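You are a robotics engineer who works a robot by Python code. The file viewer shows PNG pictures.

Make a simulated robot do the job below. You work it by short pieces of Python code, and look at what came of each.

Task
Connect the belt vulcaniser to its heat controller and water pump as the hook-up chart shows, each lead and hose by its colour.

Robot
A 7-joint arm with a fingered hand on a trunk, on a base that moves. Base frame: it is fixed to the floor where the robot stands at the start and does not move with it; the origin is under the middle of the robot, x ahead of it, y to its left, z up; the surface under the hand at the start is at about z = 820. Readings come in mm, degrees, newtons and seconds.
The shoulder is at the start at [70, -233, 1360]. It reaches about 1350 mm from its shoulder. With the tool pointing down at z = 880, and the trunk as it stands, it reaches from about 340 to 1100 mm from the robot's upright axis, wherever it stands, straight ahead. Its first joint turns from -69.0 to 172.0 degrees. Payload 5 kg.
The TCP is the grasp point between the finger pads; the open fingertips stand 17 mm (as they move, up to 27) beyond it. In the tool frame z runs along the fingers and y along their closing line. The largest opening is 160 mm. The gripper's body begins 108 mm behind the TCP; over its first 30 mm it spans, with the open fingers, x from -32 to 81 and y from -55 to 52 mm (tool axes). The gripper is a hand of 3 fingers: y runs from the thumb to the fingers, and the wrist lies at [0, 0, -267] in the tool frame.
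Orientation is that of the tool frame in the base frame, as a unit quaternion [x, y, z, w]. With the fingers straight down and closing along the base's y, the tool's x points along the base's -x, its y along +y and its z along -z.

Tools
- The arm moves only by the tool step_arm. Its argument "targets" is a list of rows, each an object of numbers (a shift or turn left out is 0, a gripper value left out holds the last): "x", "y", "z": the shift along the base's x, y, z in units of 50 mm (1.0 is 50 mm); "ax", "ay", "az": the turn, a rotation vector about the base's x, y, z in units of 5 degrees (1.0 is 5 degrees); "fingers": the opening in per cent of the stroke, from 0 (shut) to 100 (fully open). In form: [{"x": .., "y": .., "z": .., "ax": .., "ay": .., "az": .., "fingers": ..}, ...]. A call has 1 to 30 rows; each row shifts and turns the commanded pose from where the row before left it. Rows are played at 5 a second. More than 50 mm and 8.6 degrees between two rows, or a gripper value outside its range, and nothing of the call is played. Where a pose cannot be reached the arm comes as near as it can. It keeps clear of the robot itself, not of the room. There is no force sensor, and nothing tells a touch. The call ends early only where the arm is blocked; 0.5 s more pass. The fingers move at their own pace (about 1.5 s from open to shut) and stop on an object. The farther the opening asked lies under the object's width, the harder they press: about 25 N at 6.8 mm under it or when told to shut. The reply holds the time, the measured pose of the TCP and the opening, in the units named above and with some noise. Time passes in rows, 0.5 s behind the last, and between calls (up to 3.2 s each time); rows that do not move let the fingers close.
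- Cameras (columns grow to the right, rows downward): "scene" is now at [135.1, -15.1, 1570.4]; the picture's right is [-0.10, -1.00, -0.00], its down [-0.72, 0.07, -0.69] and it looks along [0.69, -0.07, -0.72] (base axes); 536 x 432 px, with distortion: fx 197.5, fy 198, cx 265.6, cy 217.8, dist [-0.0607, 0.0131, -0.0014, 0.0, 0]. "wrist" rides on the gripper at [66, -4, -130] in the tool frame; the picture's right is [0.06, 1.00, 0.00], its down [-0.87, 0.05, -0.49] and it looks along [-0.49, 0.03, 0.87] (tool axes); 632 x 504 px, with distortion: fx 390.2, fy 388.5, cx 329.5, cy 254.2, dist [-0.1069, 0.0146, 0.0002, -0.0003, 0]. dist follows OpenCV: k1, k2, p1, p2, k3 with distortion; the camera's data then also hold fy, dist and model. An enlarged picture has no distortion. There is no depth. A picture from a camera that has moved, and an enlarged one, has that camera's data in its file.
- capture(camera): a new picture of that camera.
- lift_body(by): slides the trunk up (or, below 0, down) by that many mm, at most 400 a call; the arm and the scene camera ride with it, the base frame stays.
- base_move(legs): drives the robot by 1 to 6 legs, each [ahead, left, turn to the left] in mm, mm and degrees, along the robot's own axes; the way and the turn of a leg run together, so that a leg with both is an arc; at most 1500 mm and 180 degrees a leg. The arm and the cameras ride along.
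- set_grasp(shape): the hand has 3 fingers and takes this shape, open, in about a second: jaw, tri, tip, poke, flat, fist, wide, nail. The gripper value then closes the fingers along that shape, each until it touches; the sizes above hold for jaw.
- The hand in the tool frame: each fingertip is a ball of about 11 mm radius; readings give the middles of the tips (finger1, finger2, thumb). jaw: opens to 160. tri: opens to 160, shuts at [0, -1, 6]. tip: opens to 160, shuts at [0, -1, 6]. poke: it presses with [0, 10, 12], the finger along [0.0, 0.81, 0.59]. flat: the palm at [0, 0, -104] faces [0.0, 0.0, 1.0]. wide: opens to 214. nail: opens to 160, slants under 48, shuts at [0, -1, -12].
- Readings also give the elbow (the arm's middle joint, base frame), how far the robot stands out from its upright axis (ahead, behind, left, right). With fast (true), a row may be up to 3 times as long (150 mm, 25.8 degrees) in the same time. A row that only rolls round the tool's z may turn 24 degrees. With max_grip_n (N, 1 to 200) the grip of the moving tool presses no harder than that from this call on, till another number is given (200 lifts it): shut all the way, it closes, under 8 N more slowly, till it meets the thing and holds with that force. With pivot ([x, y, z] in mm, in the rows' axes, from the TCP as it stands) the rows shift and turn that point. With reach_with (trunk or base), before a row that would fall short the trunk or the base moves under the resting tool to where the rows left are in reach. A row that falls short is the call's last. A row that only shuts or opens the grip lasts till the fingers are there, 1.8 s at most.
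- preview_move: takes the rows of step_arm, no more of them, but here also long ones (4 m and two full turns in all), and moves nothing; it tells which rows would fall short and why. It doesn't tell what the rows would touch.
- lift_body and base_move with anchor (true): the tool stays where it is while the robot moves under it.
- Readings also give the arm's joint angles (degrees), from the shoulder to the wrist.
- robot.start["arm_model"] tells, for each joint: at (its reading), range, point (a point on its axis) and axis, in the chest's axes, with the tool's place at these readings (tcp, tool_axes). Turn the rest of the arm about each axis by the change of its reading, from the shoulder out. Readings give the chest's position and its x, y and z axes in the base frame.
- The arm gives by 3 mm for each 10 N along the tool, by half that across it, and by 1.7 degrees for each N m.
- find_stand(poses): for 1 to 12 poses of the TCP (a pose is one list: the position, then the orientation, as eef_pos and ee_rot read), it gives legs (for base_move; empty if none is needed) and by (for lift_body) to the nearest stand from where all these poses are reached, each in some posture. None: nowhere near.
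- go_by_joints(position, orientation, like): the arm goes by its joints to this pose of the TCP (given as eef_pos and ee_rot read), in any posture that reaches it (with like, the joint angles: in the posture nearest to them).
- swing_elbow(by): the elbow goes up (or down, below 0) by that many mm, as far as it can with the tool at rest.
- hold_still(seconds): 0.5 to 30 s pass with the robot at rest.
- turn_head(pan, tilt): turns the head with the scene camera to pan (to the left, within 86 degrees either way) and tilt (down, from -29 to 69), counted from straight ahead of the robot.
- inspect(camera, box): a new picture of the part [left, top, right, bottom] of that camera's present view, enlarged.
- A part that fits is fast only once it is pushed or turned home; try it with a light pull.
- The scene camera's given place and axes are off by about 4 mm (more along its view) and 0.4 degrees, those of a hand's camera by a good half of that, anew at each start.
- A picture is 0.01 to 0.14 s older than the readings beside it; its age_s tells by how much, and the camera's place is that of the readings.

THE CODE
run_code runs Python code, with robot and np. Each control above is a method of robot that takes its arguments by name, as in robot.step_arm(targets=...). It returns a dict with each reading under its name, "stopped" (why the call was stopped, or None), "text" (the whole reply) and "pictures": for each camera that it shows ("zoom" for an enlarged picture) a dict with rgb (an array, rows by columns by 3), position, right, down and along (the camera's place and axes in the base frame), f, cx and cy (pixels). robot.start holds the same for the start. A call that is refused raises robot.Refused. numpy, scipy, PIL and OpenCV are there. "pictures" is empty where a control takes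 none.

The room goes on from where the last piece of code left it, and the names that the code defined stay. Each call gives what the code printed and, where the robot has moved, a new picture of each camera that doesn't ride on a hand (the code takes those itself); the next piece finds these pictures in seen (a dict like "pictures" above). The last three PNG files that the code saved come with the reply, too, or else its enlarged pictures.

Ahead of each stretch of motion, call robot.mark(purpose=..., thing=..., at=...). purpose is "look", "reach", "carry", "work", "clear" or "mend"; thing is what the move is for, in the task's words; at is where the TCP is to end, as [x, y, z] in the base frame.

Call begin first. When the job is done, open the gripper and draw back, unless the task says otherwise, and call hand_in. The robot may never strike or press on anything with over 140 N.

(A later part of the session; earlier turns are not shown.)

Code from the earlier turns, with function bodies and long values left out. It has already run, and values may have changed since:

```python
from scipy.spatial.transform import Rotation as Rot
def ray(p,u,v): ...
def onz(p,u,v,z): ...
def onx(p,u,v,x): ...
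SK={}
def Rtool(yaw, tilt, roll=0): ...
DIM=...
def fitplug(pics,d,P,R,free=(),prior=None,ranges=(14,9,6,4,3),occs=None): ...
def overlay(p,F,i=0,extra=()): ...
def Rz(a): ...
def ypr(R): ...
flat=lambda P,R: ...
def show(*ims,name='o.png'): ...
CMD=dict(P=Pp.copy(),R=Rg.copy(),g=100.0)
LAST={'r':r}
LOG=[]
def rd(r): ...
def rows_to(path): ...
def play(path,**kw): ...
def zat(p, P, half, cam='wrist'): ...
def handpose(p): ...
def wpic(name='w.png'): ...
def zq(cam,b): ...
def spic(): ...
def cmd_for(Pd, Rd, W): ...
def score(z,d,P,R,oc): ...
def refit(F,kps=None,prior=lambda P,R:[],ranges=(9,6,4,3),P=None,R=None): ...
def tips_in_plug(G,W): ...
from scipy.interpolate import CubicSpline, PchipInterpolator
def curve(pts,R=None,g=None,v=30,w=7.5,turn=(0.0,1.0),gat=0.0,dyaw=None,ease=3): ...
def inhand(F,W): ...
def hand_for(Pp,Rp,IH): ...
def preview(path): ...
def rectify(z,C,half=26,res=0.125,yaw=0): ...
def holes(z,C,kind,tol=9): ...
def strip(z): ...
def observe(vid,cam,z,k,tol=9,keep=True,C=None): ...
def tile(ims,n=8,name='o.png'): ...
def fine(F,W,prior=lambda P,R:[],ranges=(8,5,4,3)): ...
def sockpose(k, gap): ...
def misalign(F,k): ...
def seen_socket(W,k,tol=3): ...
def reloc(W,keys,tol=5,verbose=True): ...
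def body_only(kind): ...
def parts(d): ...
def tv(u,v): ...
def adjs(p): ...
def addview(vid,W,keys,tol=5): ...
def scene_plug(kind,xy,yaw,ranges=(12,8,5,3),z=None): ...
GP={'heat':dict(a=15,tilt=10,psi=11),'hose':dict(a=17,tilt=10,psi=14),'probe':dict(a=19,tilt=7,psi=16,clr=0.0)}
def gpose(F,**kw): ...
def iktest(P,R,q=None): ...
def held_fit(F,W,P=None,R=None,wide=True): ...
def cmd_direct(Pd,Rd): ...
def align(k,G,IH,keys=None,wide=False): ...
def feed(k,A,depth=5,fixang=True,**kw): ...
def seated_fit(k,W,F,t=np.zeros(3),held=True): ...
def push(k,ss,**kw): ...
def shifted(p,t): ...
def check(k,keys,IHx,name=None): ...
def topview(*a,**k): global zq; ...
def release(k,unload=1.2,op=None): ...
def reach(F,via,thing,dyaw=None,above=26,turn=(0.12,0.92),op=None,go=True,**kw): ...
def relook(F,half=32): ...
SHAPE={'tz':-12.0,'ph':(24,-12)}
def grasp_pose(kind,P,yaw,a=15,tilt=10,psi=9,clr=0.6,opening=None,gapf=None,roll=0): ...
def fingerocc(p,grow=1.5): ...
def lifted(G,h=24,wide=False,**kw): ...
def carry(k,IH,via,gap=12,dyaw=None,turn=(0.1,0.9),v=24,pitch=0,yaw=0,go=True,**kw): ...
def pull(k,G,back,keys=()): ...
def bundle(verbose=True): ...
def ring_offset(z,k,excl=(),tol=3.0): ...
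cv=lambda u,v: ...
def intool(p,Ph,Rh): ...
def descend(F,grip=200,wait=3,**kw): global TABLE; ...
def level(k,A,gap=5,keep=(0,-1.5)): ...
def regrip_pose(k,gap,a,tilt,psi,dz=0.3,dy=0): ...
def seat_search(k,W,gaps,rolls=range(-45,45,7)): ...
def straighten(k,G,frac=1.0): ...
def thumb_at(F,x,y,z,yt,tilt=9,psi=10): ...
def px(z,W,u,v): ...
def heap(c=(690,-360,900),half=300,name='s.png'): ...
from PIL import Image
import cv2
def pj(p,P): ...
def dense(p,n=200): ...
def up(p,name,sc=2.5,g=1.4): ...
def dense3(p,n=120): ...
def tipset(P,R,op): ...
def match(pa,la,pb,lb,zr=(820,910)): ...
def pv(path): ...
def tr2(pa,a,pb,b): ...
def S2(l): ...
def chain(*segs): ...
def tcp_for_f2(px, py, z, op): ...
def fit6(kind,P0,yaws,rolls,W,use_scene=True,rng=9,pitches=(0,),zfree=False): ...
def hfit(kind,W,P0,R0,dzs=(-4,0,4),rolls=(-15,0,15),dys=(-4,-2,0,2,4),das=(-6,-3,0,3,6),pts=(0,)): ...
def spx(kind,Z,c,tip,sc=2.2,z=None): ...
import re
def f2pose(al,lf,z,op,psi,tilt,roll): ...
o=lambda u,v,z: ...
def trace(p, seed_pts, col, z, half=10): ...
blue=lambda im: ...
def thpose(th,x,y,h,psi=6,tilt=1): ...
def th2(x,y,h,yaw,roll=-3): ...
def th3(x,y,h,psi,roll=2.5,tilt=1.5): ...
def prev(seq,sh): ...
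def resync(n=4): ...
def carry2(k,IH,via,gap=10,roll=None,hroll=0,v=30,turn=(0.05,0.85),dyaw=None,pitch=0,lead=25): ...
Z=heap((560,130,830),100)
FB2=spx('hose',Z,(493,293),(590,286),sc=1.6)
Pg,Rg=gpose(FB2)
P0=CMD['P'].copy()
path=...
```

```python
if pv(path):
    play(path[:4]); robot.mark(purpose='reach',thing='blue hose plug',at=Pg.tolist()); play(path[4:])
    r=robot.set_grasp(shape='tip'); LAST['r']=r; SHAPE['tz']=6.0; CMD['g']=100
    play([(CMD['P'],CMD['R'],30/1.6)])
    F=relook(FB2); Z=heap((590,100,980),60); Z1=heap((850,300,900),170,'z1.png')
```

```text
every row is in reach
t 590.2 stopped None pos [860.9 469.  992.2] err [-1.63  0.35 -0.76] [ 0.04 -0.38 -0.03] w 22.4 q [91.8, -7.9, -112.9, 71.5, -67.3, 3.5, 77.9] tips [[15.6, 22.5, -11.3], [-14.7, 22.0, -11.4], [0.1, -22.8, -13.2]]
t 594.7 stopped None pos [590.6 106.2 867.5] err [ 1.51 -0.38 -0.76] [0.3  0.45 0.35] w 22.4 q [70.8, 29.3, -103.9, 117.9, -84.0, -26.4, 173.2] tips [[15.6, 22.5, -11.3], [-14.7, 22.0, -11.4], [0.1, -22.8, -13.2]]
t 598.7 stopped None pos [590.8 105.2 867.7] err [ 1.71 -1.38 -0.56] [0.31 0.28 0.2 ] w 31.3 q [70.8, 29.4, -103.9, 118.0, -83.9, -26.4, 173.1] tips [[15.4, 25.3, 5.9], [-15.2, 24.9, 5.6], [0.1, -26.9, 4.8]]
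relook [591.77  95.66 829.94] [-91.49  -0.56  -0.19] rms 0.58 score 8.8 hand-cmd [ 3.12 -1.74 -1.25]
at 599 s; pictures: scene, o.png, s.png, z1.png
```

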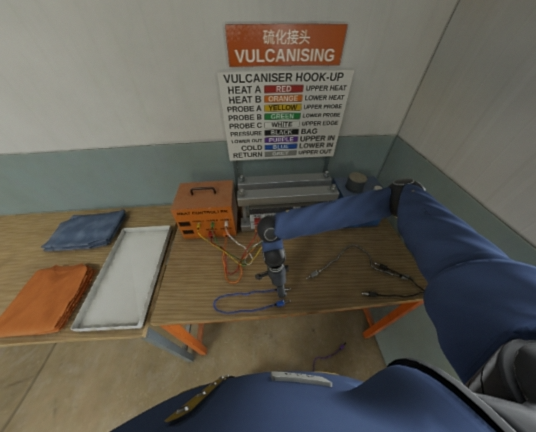

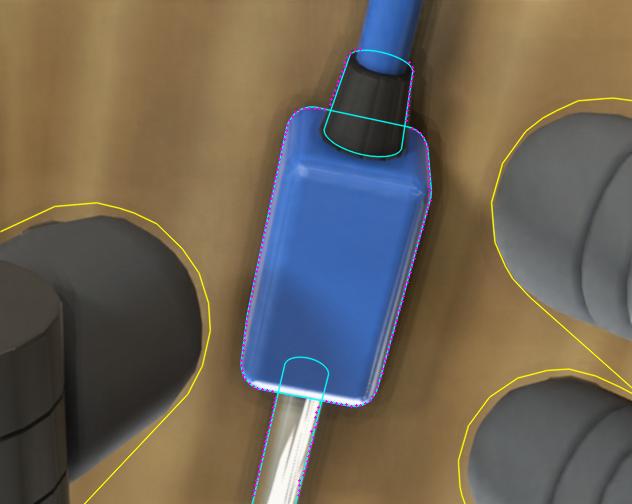

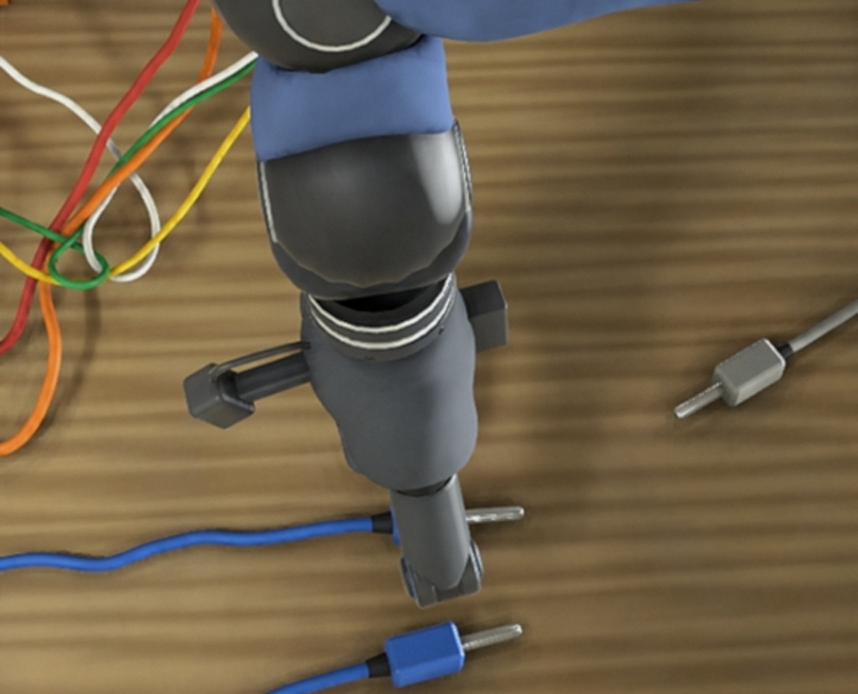

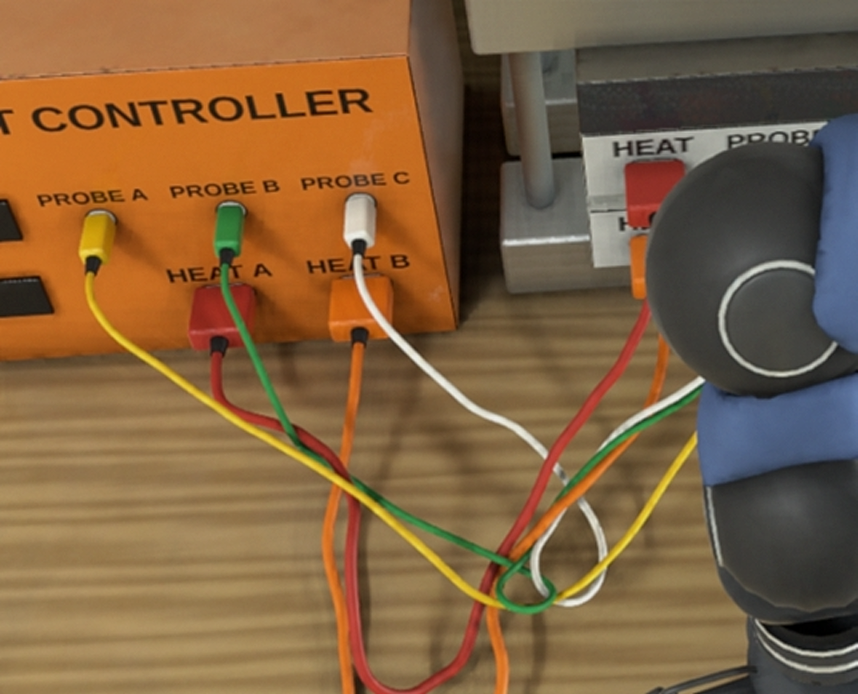

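```python
W=F['W']; Ph,Rh=handpose(W)
for u,v in ((497,281),(506,311),(508,344)):
    o,d=ray(Z,u/1.6,v/1.6); o=(o-(Ph-[2,0,0]))@Rh; d=d@Rh
    print([(o+d*(x-o[0])/d[0]).round(1).tolist() for x in (-46,-48,-50)])
```

```text
[[-46.0, -5.2, -175.2], [-48.0, 2.3, -161.3], [-50.0, 9.8, -147.4]]
[[-46.0, -16.4, -170.6], [-48.0, -9.1, -156.6], [-50.0, -1.8, -142.6]]
[[-46.0, -16.9, -143.9], [-48.0, -9.6, -129.4], [-50.0, -2.4, -114.8]]
at 599 s; pictures: none, as the robot has not moved
```

```python
d=DIM['hose']; zs=[zat(W,F['P']+F['R']@[30,0,0],26),zat(W,F['P']+F['R']@[-4,0,0],30)]; ocs=[fingerocc(z,0.5) for z in zs]
for free in (('Lp','rp'),('Lp','rp','r','Lc','rc','rc2')):
  for pr in (lambda P_,R_:np.r_[flat(P_,R_)*5],lambda P_,R_:[]):
    G=fitplug(zs,d,F['P'],F['R'],free=free,prior=pr,ranges=(14,8,5,4,3),occs=ocs); print({k:round(G['d'][k],2) for k in free},G['P'],ypr(G['R']),round(G['rms'],2),G['n'])
show(np.hstack([overlay(z,G,i,ocs[i]) for i,z in enumerate(zs)]))
```

```text
{'Lp': np.float64(29.76), 'rp': np.float64(2.83)} [591.78  95.54 829.88] [-91.75   0.01  -0.1 ] 0.78 423
{'Lp': np.float64(28.8), 'rp': np.float64(2.82)} [591.81  95.35 829.42] [-91.93  -1.83  -0.75] 0.76 418
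{'Lp': np.float64(30.08), 'rp': np.float64(2.85), 'r': np.float64(3.06), 'Lc': np.float64(9.96), 'rc': np.float64(5.56), 'rc2': np.float64(3.93)} [591.84  94.99 828.88] [-91.69   0.03  -0.18] 0.74 423
{'Lp': np.float64(31.6), 'rp': np.float64(2.89), 'r': np.float64(2.77), 'Lc': np.float64(10.46), 'rc': np.float64(5.6), 'rc2': np.float64(3.99)} [591.92  94.34 827.85] [-91.54   1.99  -0.82] 0.65 421
at 599 s; pictures: o.png
```

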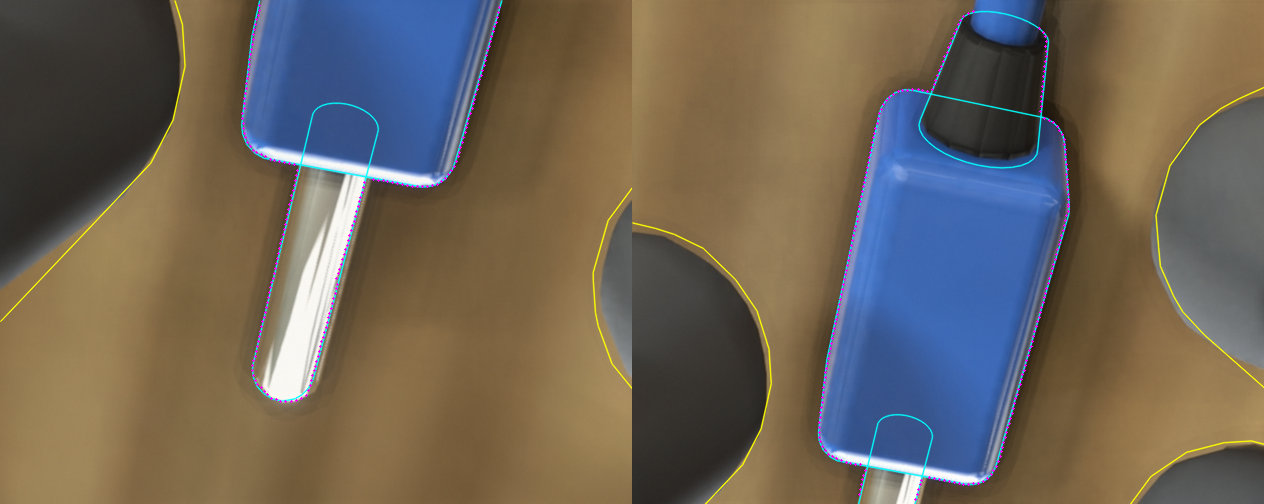

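```python
DIM['hose'].update(Lp=30.0,rp=3.0,r=3.06,Lc=9.96,rc=5.45,rc2=3.95)
F=relook(F)
G=descend(F,grip=14,wait=3,table=F['P'][2]-9.0)
robot.mark(purpose='carry',thing='blue hose plug to LOWER IN',at=(SK['LI']-[60,0,0]).tolist())
G1=lifted(G,h=16,wide=True)
```

```text
relook [591.83  95.02 828.89] [-91.55   0.31  -0.52] rms 0.49 score 8.9 hand-cmd [ 3.12 -1.74 -1.25]
descend by [ -0.85   1.62 -28.66] to [588.24 108.2  839.6 ]
t 602.3 stopped None pos [587.6 108.1 839.7] err [-0.64 -0.1   0.1 ] [-0.24 -0.06 -0.03] w 12.7 q [69.9, 28.2, -106.5, 115.8, -81.5, -28.3, 173.5] tips [[14.8, 15.1, 5.8], [-15.3, 17.2, 6.4], [0.1, -17.2, 3.7]]
held [587.77  96.21 828.4 ] [-91.28  -0.33  -2.78] rms 0.47 score 9.3 tips [[-28.3, 11.6, 4.1], [1.1, 17.5, 7.1], [-9.8, -18.7, 6.4]]
fine hose P [587.83  96.07 828.39] ypr [-91.22  -0.39  -2.92] rms 0.75 n 268
tips [[-28.4, 11.5, 4.1], [1.0, 17.4, 7.2], [-10.0, -18.8, 6.4]] hand-cmd [-1.54  0.48 -0.33]
t 606.6 stopped None pos [587.3 108.2 855.4] err [-0.94 -0.   -0.2 ] [-0.08  0.14  0.36] w 12.9 q [69.1, 29.1, -103.4, 117.0, -84.4, -28.0, 173.5] tips [[14.8, 15.1, 5.8], [-15.3, 17.2, 6.4], [0.1, -17.2, 3.7]]
held [589.2   94.84 843.97] [-90.83  -0.68  -3.02] rms 0.5 score 9.2 tips [[-28.3, 11.6, 4.5], [1.1, 17.5, 7.2], [-9.7, -18.7, 6.5]]
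fine hose P [589.2   94.81 843.97] ypr [-90.79  -0.67  -3.22] rms 0.76 n 267
shift in hand [ 0.11 -0.11  0.05] [ 0.39 -0.46  0.05] tips [[-28.3, 11.5, 4.5], [1.1, 17.5, 7.3], [-9.8, -18.7, 6.4]]
at 607 s; pictures: scene, w.png, o.png
```

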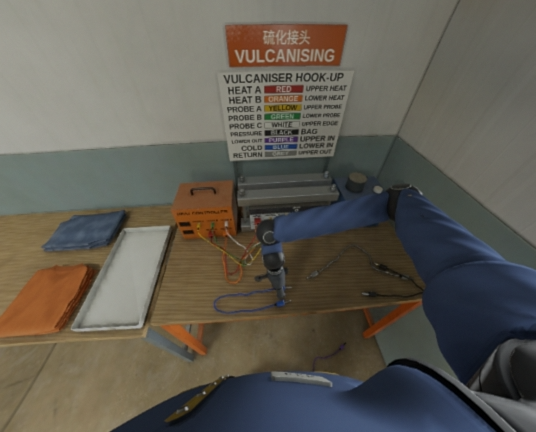

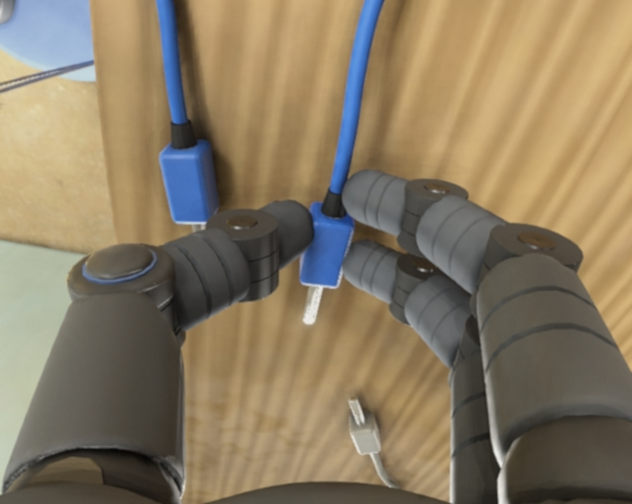

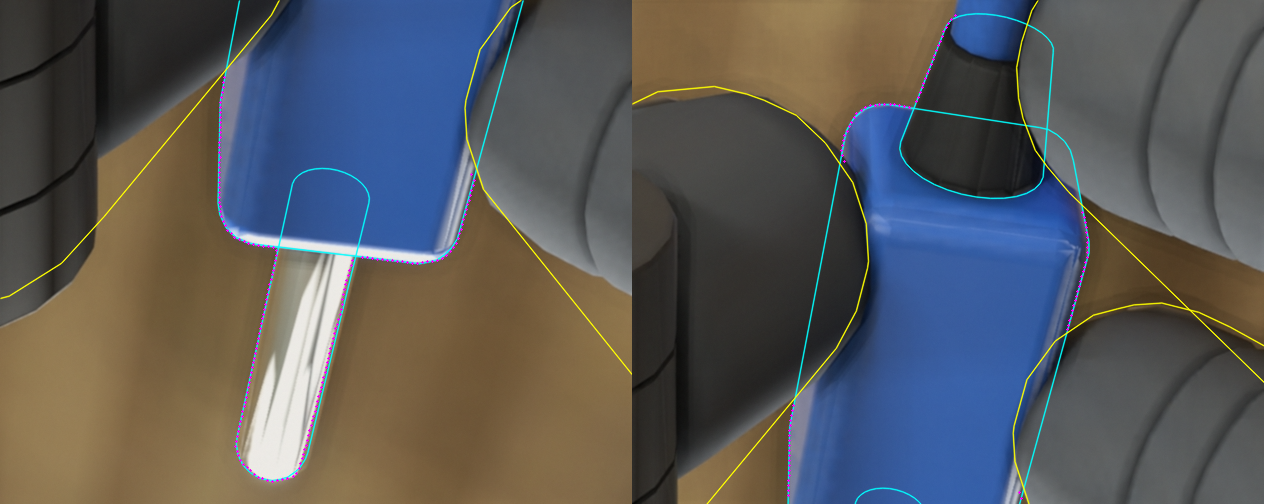

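```python
IH=G1['IH']
path=carry2('LI',IH,[(620,70,872),(700,0,900),(780,-60,908)],gap=9,v=30,turn=(0.0,0.8),lead=22)
if pv(path):
    play(path,max_grip_n=12); A=align('LI',G1,IH,keys=['LI','LO','UI'],wide=False); Z=heap((680,50,850),260)
```

```text
hand [860.8 -77.8 901.7] [ 6.48 -5.84  0.2 ]
rows 17
every row is in reach
t 610.5 stopped None pos [859.2 -78.7 900.8] err [-1.59 -0.88 -0.93] [ 0.06 -0.14 -0.17] w 12.4 q [87.3, 41.6, -116.2, 94.5, -57.8, -8.7, 45.4] tips [[14.7, 15.2, 4.6], [-15.3, 17.2, 6.4], [0.1, -17.2, 3.7]]
bad hole LO 0 19 4.27
reloc ['LI', 'LO', 'UI'] [-1.05 -0.18  0.36] res [0.04, 0.04] sd [0.23 0.04 0.16]
fine hose P [873.02 -77.12 888.79] ypr [-1.22 -1.93 -3.11] rms 0.78 n 273
shift in hand [-0.21 -0.08  0.41] [ 0.37 -1.76 -0.11] tips [[-28.4, 11.6, 7.0], [1.1, 17.5, 7.7], [-9.8, -18.7, 7.1]]
LI tip - socket (along, left, up) [-10.18  -0.69   0.63] angles [-0.1  -1.93 -3.11]
hand-cmd [-1.45 -0.51 -1.09]
at 616 s; pictures: scene, w.png, o.png, s.png
```

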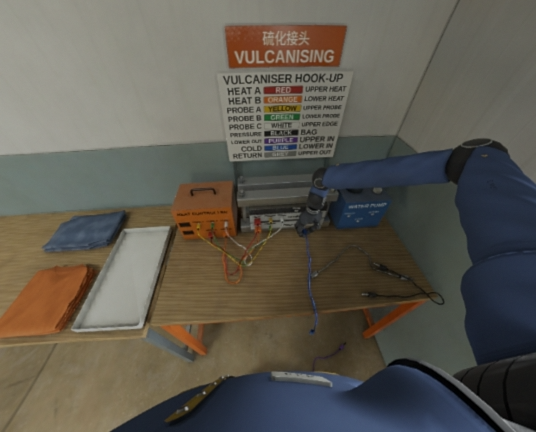

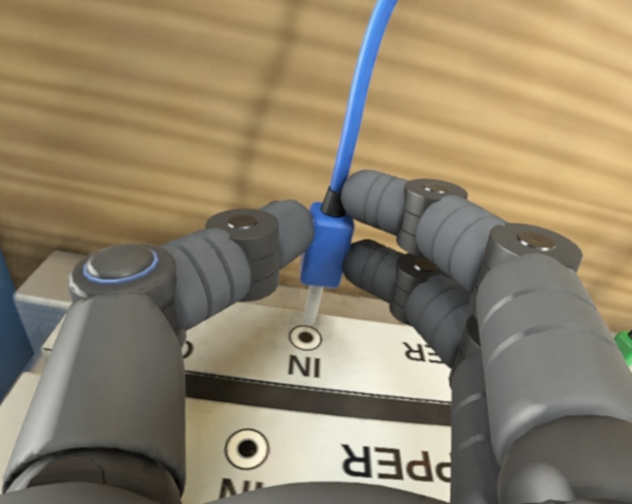

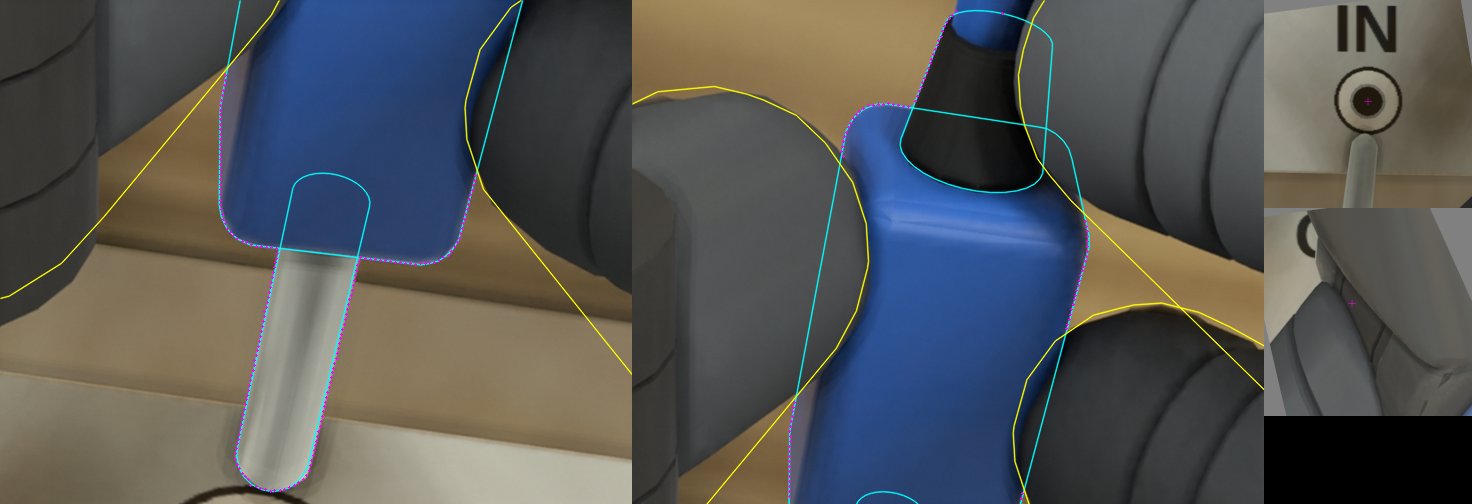

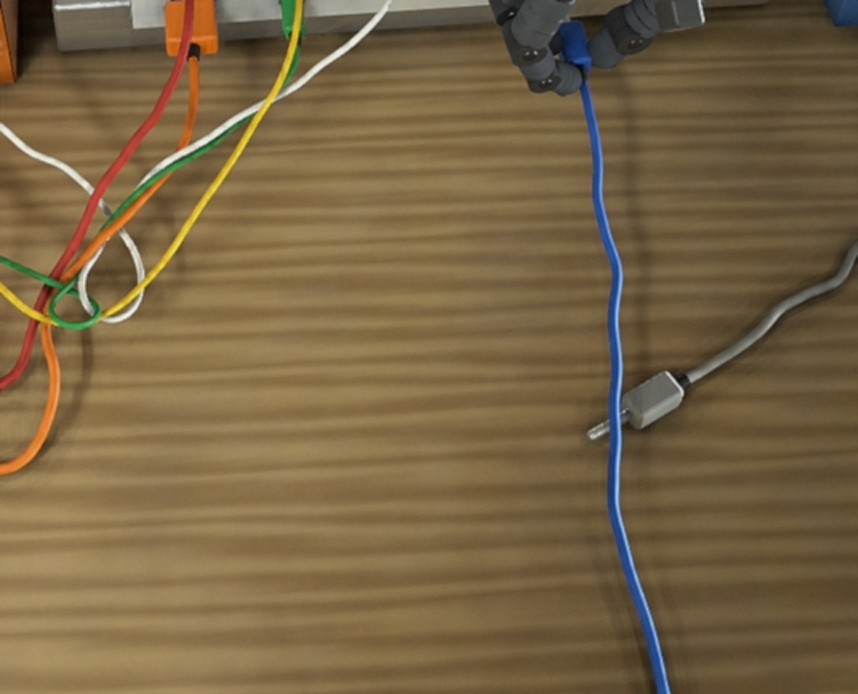

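```python
robot.mark(purpose='work',thing='press the blue plug into LOWER IN',at=(CMD['P']+[40,0,0]).tolist())
feed('LI',A,depth=17,max_grip_n=12)
C=check('LI',['UI'],A['IH'],name='w.png'); print(C['gap'])
```

```text
correction [ 0.09  0.69 -0.19] [ 0.01  0.43 -0.  ]
t 618.4 stopped None pos [885.9 -79.  900.5] err [-2.15 -1.34 -1.05] [ 0.25  0.13 -0.27] w 12.4 q [86.9, 39.8, -115.5, 90.0, -58.3, -6.1, 43.5] tips [[14.7, 15.2, 4.6], [-15.3, 17.2, 6.4], [0.1, -17.2, 3.7]]
LI face of plug - socket [-14.36  -0.06  -1.13] angles [-0.18 -1.15 -2.96] rms 0.72 n 200
ring [-0.4   0.56] score 0.43 120 t [-0.09 -0.47 -0.11] -> [-1.1  -0.26  0.49]
LI face of plug - socket [-15.23   0.15  -0.71] angles [-0.17 -1.09 -3.13] rms 0.58 n 201
hand - cmd [-3.25 -0.49 -1.08] tips [[-28.1, 11.5, 6.7], [1.5, 17.4, 7.5], [-9.4, -18.8, 6.8]]
15.232532129311844
at 623 s; pictures: scene, w.png, o.png
```

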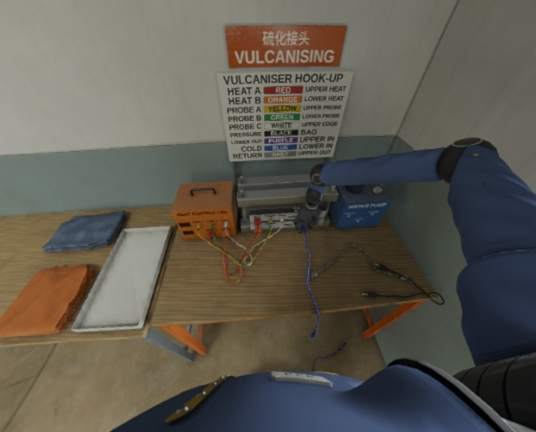

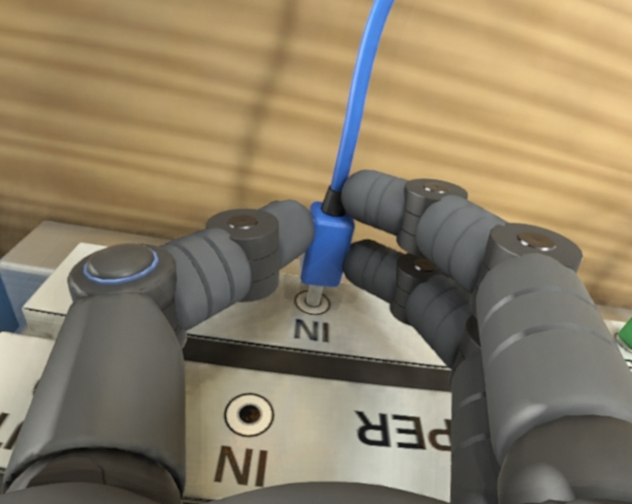

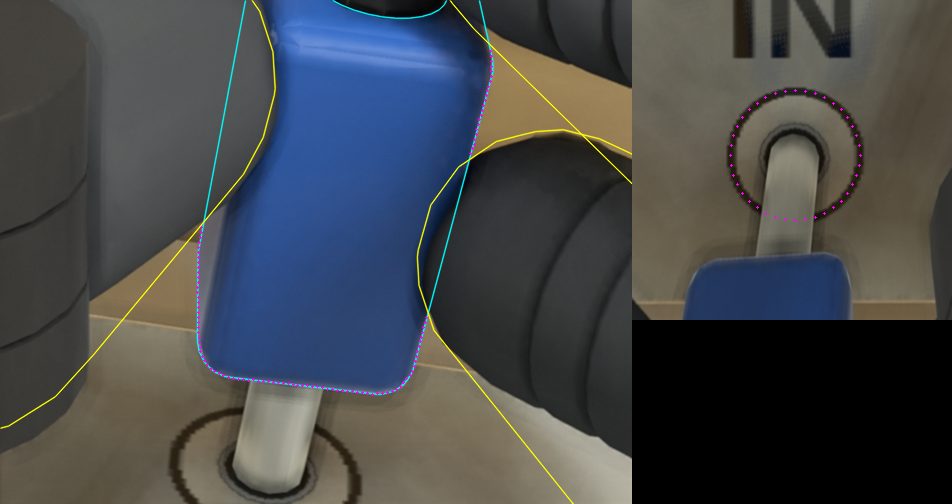

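```python
push('LI',(2.5,6,9.5,13,15.5,17.2,18.5),max_grip_n=25)
C2=check('LI',['UI'],C['IH'],name='w.png'); print(C2['gap'])
```

```text
t 627.8 stopped None pos [901.6 -78.8 900.5] err [-4.95 -0.78 -1.05] [ 0.12  0.36 -0.16] w 12.3 q [86.7, 38.5, -115.2, 87.0, -58.7, -4.7, 42.2] tips [[15.7, 13.2, 4.7], [-14.8, 17.4, 6.9], [0.1, -14.8, 4.6]]
LI face of plug - socket [-0.09  0.15 -0.52] angles [-0.37 -1.53 -7.12] rms 0.47 n 160
ring [-0.16  0.08] score 0.32 21 t [-0.52 -0.53 -0.68] -> [-0.72 -0.43 -0.5 ]
LI face of plug - socket [-0.24  0.24 -0.3 ] angles [-0.38 -1.54 -7.13] rms 0.44 n 158
hand - cmd [-6.45 -0.48 -0.81] tips [[-28.5, 8.7, 7.3], [1.2, 16.9, 8.1], [-9.3, -16.9, 4.9]]
0.24190833320901237
at 631 s; pictures: scene, w.png, o.png
```

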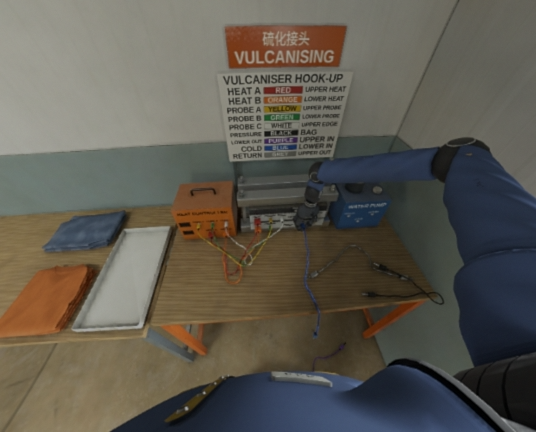

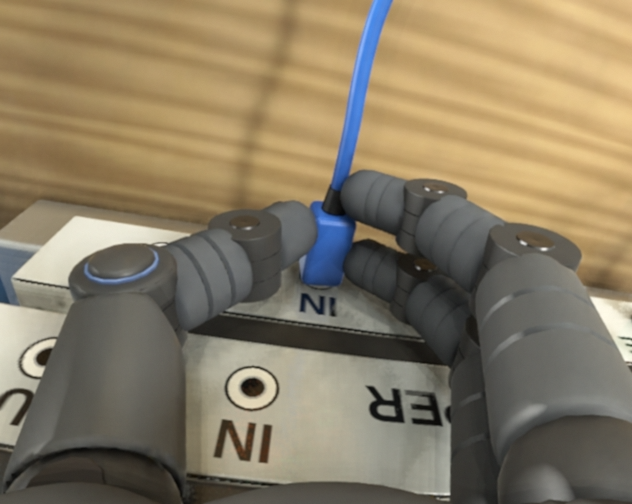

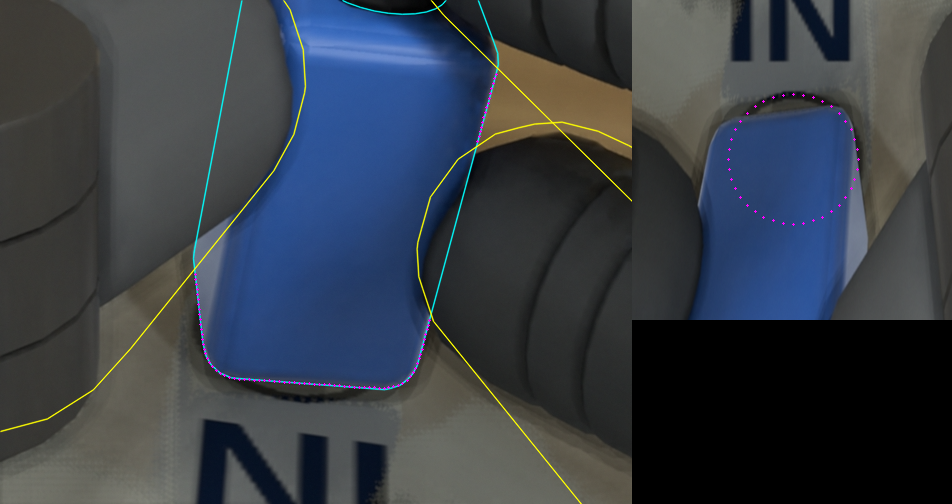

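```python
C3=pull('LI',C2,6.6,['UI']); print(C3['gap']); Z=heap((450,-100,780),110)
```

```text
t 632.5 stopped None pos [901.2 -78.8 901.7] err [ 1.25 -0.91  0.15] [ 0.03 -0.11 -0.28] w 12.2 q [88.0, 38.7, -116.6, 88.4, -58.0, -4.8, 43.4] tips [[15.7, 13.2, 4.7], [-14.8, 17.4, 6.9], [0.2, -16.0, 4.7]]
LI face of plug - socket [ 0.69  0.06 -0.83] angles [-0.54 -1.68 -7.08] rms 0.6 n 171
ring [-0.4   0.48] score 0.3 18 t [ 0.08 -0.45  0.16] -> [-0.73 -0.23  0.73]
LI face of plug - socket [-0.05  0.24 -0.44] angles [-0.43 -1.01 -7.27] rms 0.49 n 173
hand - cmd [-0.1  -0.02 -0.33] tips [[-28.9, 9.1, 7.5], [0.8, 17.2, 8.7], [-9.7, -17.7, 5.1]]
0.0470274763039382
at 634 s; pictures: scene, o.png, s.png
```

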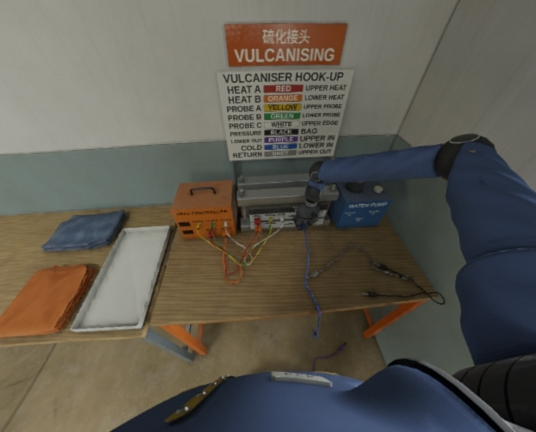

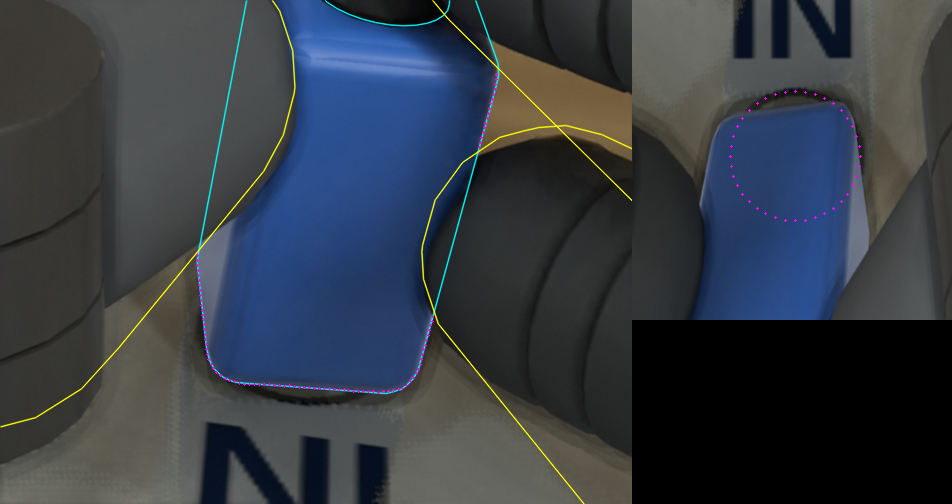

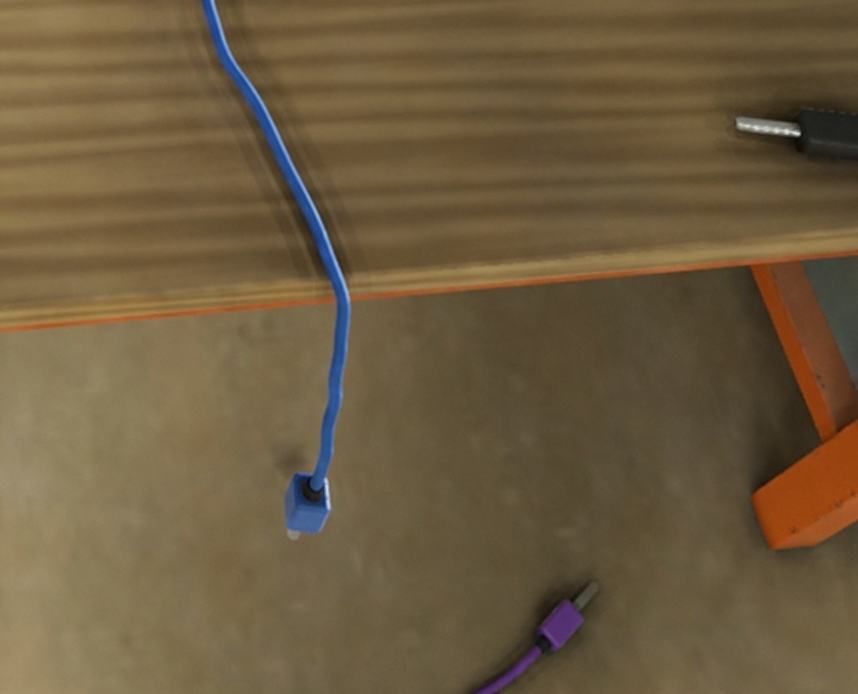

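```python
for z_ in (700,680,660,640,620): print(np.ravel(onz(Z,308/1.6,503/1.6,z_)).round(1))
print('edge',np.ravel(onz(Z,338/1.6,275/1.6,824)).round(1),np.ravel(onz(Z,100/1.6,305/1.6,820)).round(1),np.ravel(onz(Z,800/1.6,235/1.6,820)).round(1))
S=spic(); Zs=adjs(zat(S,np.ravel(onz(Z,308/1.6,503/1.6,660)),30,'scene')); u,v=pj(Zs,np.ravel(onz(Z,308/1.6,503/1.6,660)))
im=np.clip(cv2.resize(Zs['rgb'],None,fx=8,fy=8,interpolation=cv2.INTER_CUBIC)*1.5,0,255).astype(np.uint8); Image.fromarray(im[int(v*8)-400:int(v*8)+300,int(u*8)-300:int(u*8)+300]).save('z1.png')
out=[]
for z_ in (690,660,630):
  P0=np.ravel(onz(Z,308/1.6,503/1.6,z_))
  for pt in (70,85,100):
    for rl in (0,22,45,67):
        R_=Rz(180)@Rot.from_euler('YX',[pt,rl],degrees=True).as_matrix(); out.append((score(Zs,DIM['hose'],P0,R_,[]),P0,R_))
out.sort(key=lambda t:-t[0])
for sc,P0,R_ in out[:5]:
    G=fitplug([Zs],DIM['hose'],P0,R_,prior=lambda P_,R2:[(P_[2]-P0[2])*.03],ranges=(5,4,3,2)); print(round(sc,1),G['P'].round(1),G['R'].T.round(2).tolist(),round(G['rms'],2),G['n'])
print(robot.start['arm_model'])
```

```text
[413.6 -46.2 700. ]
[417.6 -51.  680. ]
[421.5 -55.8 660. ]
[425.5 -60.6 640. ]
[429.5 -65.4 620. ]
edge [480. -57. 824.] [479.7  57.2 820. ] [ 476.1 -284.8  820. ]
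10.0 [422.6 -56.  655.3] [[-0.1, 0.02, -0.99], [-0.22, -0.98, 0.0], [-0.97, 0.22, 0.1]] 0.21 20
9.9 [424.6 -58.4 645.9] [[-0.1, 0.02, -0.99], [-0.22, -0.98, -0.0], [-0.97, 0.22, 0.11]] 0.23 19
9.7 [422.8 -56.2 654.6] [[-0.1, 0.02, -0.99], [-0.22, -0.98, 0.01], [-0.97, 0.22, 0.1]] 0.21 20
9.7 [419.1 -51.6 673.8] [[-0.06, -0.01, -1.0], [-0.23, -0.97, 0.02], [-0.97, 0.23, 0.06]] 0.28 18
9.5 [424.5 -58.3 646.1] [[-0.1, 0.02, -0.99], [-0.22, -0.97, -0.0], [-0.97, 0.22, 0.11]] 0.24 19
{'at': [-14.21, 142.3, 15.2, 126.8, -50.66, 34.24, 63.62], 'range': [[-66.0, 170.0], [-23.0, 147.0], [-147.0, 147.0], [2.0, 144.0], [-84.0, 84.0], [-115.0, 115.0], [-172.0, 172.0]], 'point': [[66.2, -139.2, 1.4], [66.2, -227.1, 1.7], [98.5, -329.6, 131.5], [210.8, -560.8, 431.3], [521.0, -349.6, 230.0], [568.9, -373.8, 152.5], [569.1, -374.3, 97.5]], 'axis': [[0.0, -1.0, 0.0045], [-0.9701, 0.0011, 0.2428], [0.1921, -0.6081, 0.7703], [-0.1111, 0.7664, 0.6327], [0.7379, -0.3629, 0.5691], [0.4445, 0.8958, -0.0051], [0.0047, -0.008, -1.0]], 'slides': [False, False, False, False, False, False, False], 'tcp': [570.1, -376.0, -114.2], 'tool_axes': [[-1.0, 0.0002, -0.0047], [0.0002, 1.0, -0.008], [0.0047, -0.008, -1.0]]}
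at 634 s; pictures: z1.png
```

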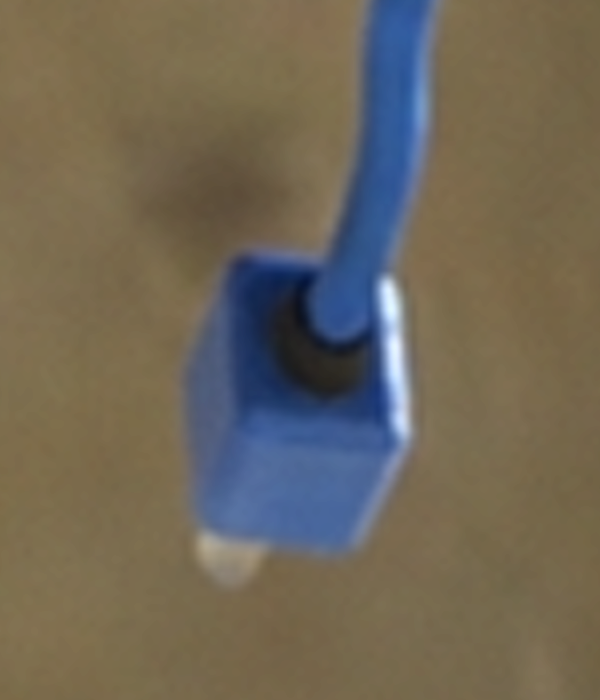

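```python
from scipy.spatial.transform import Slerp, RotationSpline
def curve2(keys,v=34,w=8.0,g=None,gat=0.0,ease=2.5,start=None):
    P0,R0=start or (CMD['P'],CMD['R']); Ps=np.array([P0]+[np.array(k[0],float) for k in keys]); Rs_=Rot.from_matrix(np.array([R0]+[k[1] for k in keys]))
    dt=np.maximum(np.linalg.norm(np.diff(Ps,axis=0),axis=1)/v,np.degrees((Rs_[1:]*Rs_[:-1].inv()).magnitude())/w)+1e-3; t=np.r_[0,np.cumsum(dt)]
    sp=PchipInterpolator(t,Ps,axis=0); sl=Slerp(t,Rs_); u=np.linspace(0,t[-1],800); X=sp(u); Q=sl(u)
    c=np.r_[0,np.cumsum(np.maximum(np.linalg.norm(np.diff(X,axis=0),axis=1)/v,np.degrees((Q[1:]*Q[:-1].inv()).magnitude())/w))]
    n=max(2,int(np.ceil(c[-1]))); 
    while True:
        e=min(ease,n/2); wts=np.minimum(1,np.minimum((np.arange(n)+.75)/e,(n-np.arange(n)-.25)/e))
        if wts.sum()>=c[-1]: break
        n+=1
    s=np.cumsum(wts)/wts.sum()*c[-1]; ui=np.clip(np.interp(s,c,u),0,t[-1])
    return [(sp(a),sl(a).as_matrix(),g if a/t[-1]>=gat else None) for a in ui]
def pvall(path):
    # whole path, thinned to 30 rows
    k=int(np.ceil(len(path)/30)); p=path[::-1][::k][::-1]; r=robot.preview_move(targets=rows_to([(a,b,None) for a,b,c in p])); t=r['text'].split('\n')[0]; print(len(path),k,t[:300]); return t.startswith('every')
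def grasp6(kind,P,Rp,a=17,tilt=10,psi=8,dz=0.5):
    d=DIM[kind]; R=Rp@Rtool(psi,tilt); s,c=np.sin(np.radians(psi)),np.cos(np.radians(psi)); yf=(d['W']+21.7-15*s)/c/2-1
    return P+Rp@[d['L']/2-a,d['W']/2+10.2,dz+15*np.sin(np.radians(tilt))]-R@[-15,yf,SHAPE['tz']],R
ex=np.array([-0.1,0.02,-0.99]); ex/=np.linalg.norm(ex); ez=np.array([-0.22,-0.98,0]); ez-=ex*(ez@ex); ez/=np.linalg.norm(ez); RB=np.c_[ex,np.cross(ez,ex),ez]; PB_=np.array([423,-56.5,655.])
Pg,Rg=grasp6('hose',PB_,RB); Ppre=Pg-Rg[:,2]*55; print(Pg,Ppre,Rg.T.round(2))
P0=CMD['P'].copy(); Rmid=Slerp([0,1],Rot.from_matrix([Rtool(-80,5),Rg]))
keys=[(P0+[-4,0,26],CMD['R']),(P0+[-60,-10,70],Rtool(-5,6)),(( 600,-150,960),Rtool(-50,6)),((420,-185,900),Rmid(0.15).as_matrix()),((365,-165,770),Rmid(0.6).as_matrix()),((378,-135,680),Rmid(.95).as_matrix()),(Ppre,Rg)]
path=curve2(keys,g=36/1.6,gat=0.4); pvall(path); pvall(path+[(Pg,Rg,None)])
back=[(Pg+[-55,-15,25],Rg),((355,-110,790),Rmid(0.7).as_matrix()),((420,-180,930),Rmid(0.25).as_matrix()),((560,-300,980),Rtool(-60,8)),((760,-400,930),Rtool(-10,10)),(SK['CO']-[70,0,-10],Rtool(7,10)),(SK['CO']-[28,0,-10],Rtool(7,10))]
pvall(path+[(Pg,Rg,None)]+curve2(back,start=(Pg,Rg)))
```

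```text
[422.13 -62.84 668.19] [ 409.94 -115.59  677.86] [[ 0.    0.18  0.98]
 [ 0.98 -0.22  0.04]
 [ 0.22  0.96 -0.18]]
28 1 every row is in reach
29 1 every row is in reach
59 2 every row is in reach
at 634 s; pictures: scene
```

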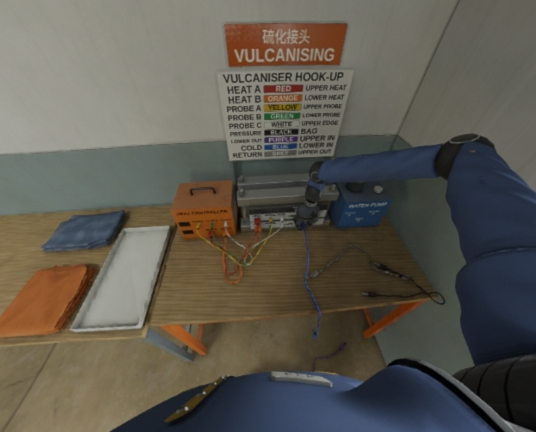

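```python
def handpts(op):
    o=op/2; pts=[]
    for x in (-28,28):
        pts+=[(x,o+22,12),(x,o+38,-18),(x,o*.5+62,-48),(x,58,-110)]
    for x in (-16,16): pts+=[(x,-o-23,12),(x,-o-36,-18),(x,-o*.5-72,-48),(x,-58,-110)]
    pts+=[(x,y,z) for x in (-35,35) for y in (-57,57) for z in (-110,-167)]+[(x,y,z) for x in (55,85) for y in (-16,10) for z in (-115,-150)]+[(-48,0,-130),(-48,0,-158)]
    pts+=[(50*np.cos(a),50*np.sin(a),z) for a in np.arange(0,6.28,.785) for z in (-230,-267,-320)]
    return np.array(pts,float)
def boxd(X,lo,hi): return np.linalg.norm(np.maximum(0,np.maximum(np.array(lo)-X,X-np.array(hi))),axis=1).min()
def benchd(path,op): 
    H=handpts(op); return [round(boxd(H@R_.T+P_,(476,-625,735),(1300,1500,820))) for P_,R_,_ in path]
print(benchd(path+[(Pg,Rg,None)],36)); print(benchd(curve2(back,start=(Pg,Rg)),14))
q=None
for P_,R_,_ in path[::5]+[path[-1]]: q=np.degrees(iktest(P_,R_,q))
```

```text
[77, 100, 124, 137, 136, 136, 134, 133, 131, 129, 126, 124, 118, 110, 102, 88, 70, 55, 47, 45, 40, 45, 46, 45, 42, 38, 24, 20, 25]
[28, 37, 56, 60, 63, 63, 60, 66, 73, 76, 87, 99, 114, 126, 134, 142, 145, 144, 141, 135, 128, 120, 110, 100, 89, 73, 58, 54, 54, 54]
ik [  84.   41. -109.   88.  -62.   -8.   49.] 0.0 elbow [ 589. -361. 1440.]
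ik [  92.   49. -115.  110.  -66.  -13.   85.] 0.0 elbow [ 535. -425. 1498.]
ik [  91.   59. -119.  127.  -69.  -22.  122.] 0.0 elbow [ 459. -487. 1489.]
ik [ 58.  80. -93. 136. -63. -27. 132.] 0.0 elbow [ 260. -567. 1427.]
ik [ -1.  86. -63. 119. -18.   5. 109.] 0.0 elbow [ 161. -578. 1425.]
ik [ -9.  61. -54.  83. -18.  54. 102.] 0.0 elbow [ 120. -499. 1204.]
ik [-11.  55. -44.  79. -32.  55.  95.] 0.0 elbow [ 109. -470. 1162.]
at 634 s; pictures: none, as the robot has not moved
```

```python
S=spic(); Zf=adjs(zq('scene',[300,300,440,412])); up(Zf,'z1.png',1.6,1.4); Zg=adjs(zq('scene',[350,110,490,222])); up(Zg,'z2.png',1.6,1.4)
```

```text
at 634 s; pictures: z1.png, z2.png
```

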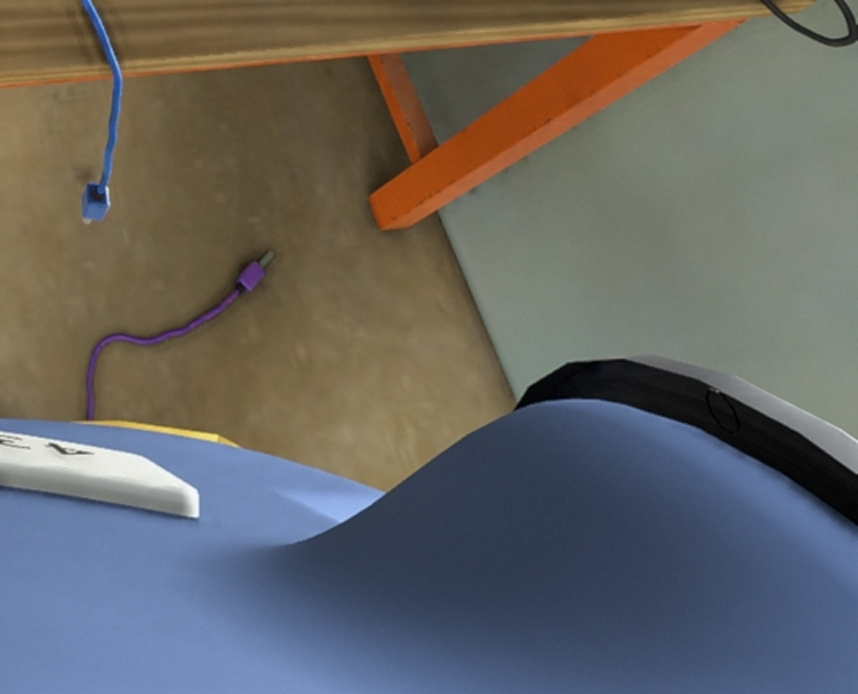

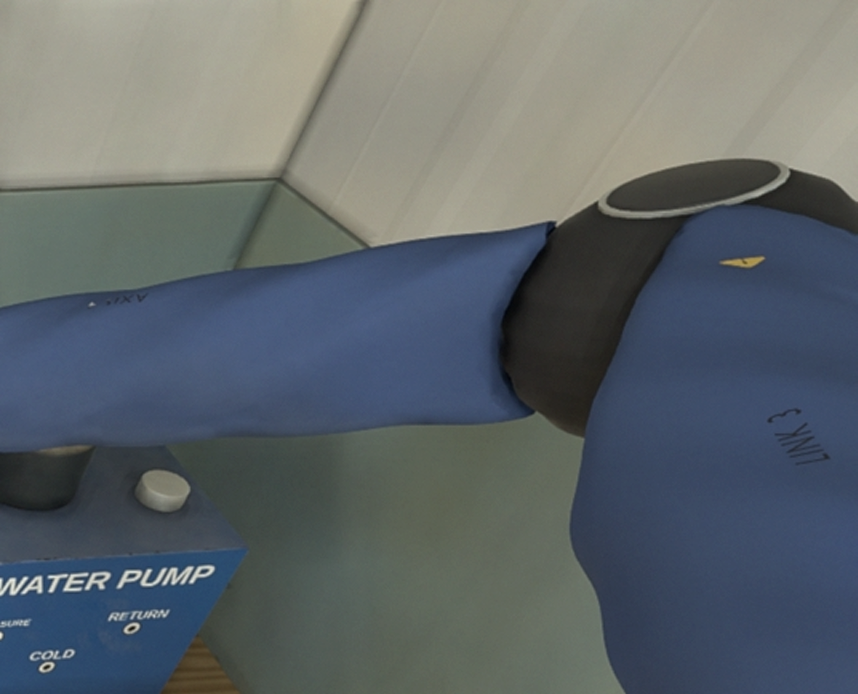

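```python
for u,v in ((442,215),(480,310),(515,398)): print(np.ravel(onz(Zf,u/1.6,v/1.6,0)).round(0))
print('leg',[np.ravel(onz(Zf,u/1.6,v/1.6,0)).round(0) for u,v in ((369,198),(381,230),(410,227))])
print('purple',[np.ravel(onz(Zf,u/1.6,v/1.6,9)).round(0) for u,v in ((251,276),(272,252),(190,326),(110,338),(90,400))])
print('pump top',[np.ravel(onx(Zg,u/1.6,v/1.6,921)).round(0) for u,v in ((245,547),(10,562))])
for t in LOG[-60::6]:
    print(re.search(r'elbow: (.*)',t).group(1),re.search(r'stands out: (.*)',t).group(1),re.search(r'heading: (.*)',t).group(1))
```

```text
[ 488. -678.   -0.]
[ 381. -674.    0.]
[ 291. -670.    0.]
leg [array([ 518., -589.,    0.]), array([ 480., -588.,    0.]), array([ 479., -628.,    0.])]
purple [array([ 446., -390.,    9.]), array([ 469., -428.,    9.]), array([ 402., -293.,    9.]), array([ 400., -188.,    9.]), array([ 342., -145.,    9.])]
pump top [array([ 921., -548., 1030.]), array([ 921., -319., 1034.])]
[435.5, -275.1, 1427.7] [692.0, 280.0, 280.0, 754.0] [-0.2, 378.6, -0.1]
[592.9, -64.0, 1504.8] [778.0, 280.0, 280.0, 538.0] [-0.2, 378.6, -0.1]
[605.0, -14.8, 1452.5] [691.0, 280.0, 280.0, 486.0] [-0.2, 378.6, -0.1]
[599.0, -35.9, 1433.2] [684.0, 280.0, 280.0, 508.0] [-0.2, 378.6, -0.1]
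[610.3, 43.1, 1379.0] [975.0, 280.0, 280.0, 428.0] [-0.2, 378.6, -0.1]
[664.6, -216.4, 1509.1] [868.0, 280.0, 280.0, 528.0] [74.0, 210.9, -0.1]
[444.0, -492.0, 1444.2] [793.0, 280.0, 280.0, 801.0] [74.0, 210.9, -0.1]
[676.0, 142.8, 1467.9] [866.0, 280.0, 353.0, 317.0] [74.0, 210.9, -0.1]
[675.9, 144.6, 1451.7] [878.0, 280.0, 353.0, 318.0] [73.9, 210.9, -0.1]
[615.2, -255.7, 1311.9] [641.0, 280.0, 280.0, 556.0] [74.0, 210.9, -0.1]
at 634 s; pictures: none, as the robot has not moved
```

```python
release('LI',unload=1.0,op=30)
P0=CMD['P'].copy()
path=curve2([(P0+[-4,0,26],CMD['R']),(P0+[-60,-15,70],Rtool(-5,6)),((600,-235,960),Rtool(-50,6))],g=36/1.6,gat=0.5)
if pv(path):
    play(path[:4]); robot.mark(purpose='reach',thing='hanging blue hose plug',at=Pg.tolist()); play(path[4:])
    def bmove(leg,**kw):
        a=np.mean([rd(robot.capture(camera='wrist'))[0] for i in range(1)],0) if False else rd(LAST['r'])[0]; b0=np.array(LAST['r']['robot x, y, heading'])
        r=robot.base_move(legs=[leg],**kw); LAST['r']=r; b1=np.array(r['robot x, y, heading']); print(r['stopped'],'hand',rd(r)[0]-a,'base',b1-b0,rd(r)[0]-CMD['P'])
        if not kw.get('anchor'):
            dR=Rz(b1[2]-b0[2]); c0=np.r_[b0[:2],0]; c1=np.r_[b1[:2],0]; CMD['P']=c1+dR@(CMD['P']-c0); CMD['R']=dR@CMD['R']
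        print('err',rd(r)[0]-CMD['P'],Rot.from_matrix(rd(r)[1]@CMD['R'].T).as_rotvec(degrees=True)); return r
    r=bmove([0,90,0]); Z=heap((450,-100,780),110)
```

```text
t 635.5 stopped None pos [899.4 -76.9 901.2] err [-1.55  1.01 -0.35] [ 0.14 -0.1  -0.17] w 31.2 q [87.9, 38.7, -116.5, 88.4, -57.9, -4.8, 43.2] tips [[15.1, 26.3, 6.1], [-15.7, 26.1, 5.8], [0.2, -26.5, 4.7]]
every row is in reach
t 636.8 stopped None pos [848.4 -94.  971.4] err [ 1.26 -3.12  0.58] [ 0.17 -0.26 -0.05] w 31.2 q [92.4, 44.9, -114.4, 100.3, -63.9, -7.9, 58.1] tips [[15.1, 26.3, 6.1], [-15.7, 26.1, 5.8], [0.2, -26.5, 4.7]]
t 639.1 stopped None pos [ 597.6 -237.   960.8] err [-2.4 -2.   0.8] [-0.06 -0.42  0.17] w 36.4 q [87.9, 70.0, -114.8, 125.3, -69.5, -22.1, 102.6] tips [[14.9, 27.5, 5.9], [-15.8, 28.4, 5.7], [0.0, -30.6, 4.6]]
None hand [ 1.7 91.6  0. ] base [-6.3 87.2 -0.1] [-0.7 89.6  0.8]
err [6.38 3.32 0.8 ] [-0.21 -0.23 -0.15]
at 641 s; pictures: scene, s.png
```

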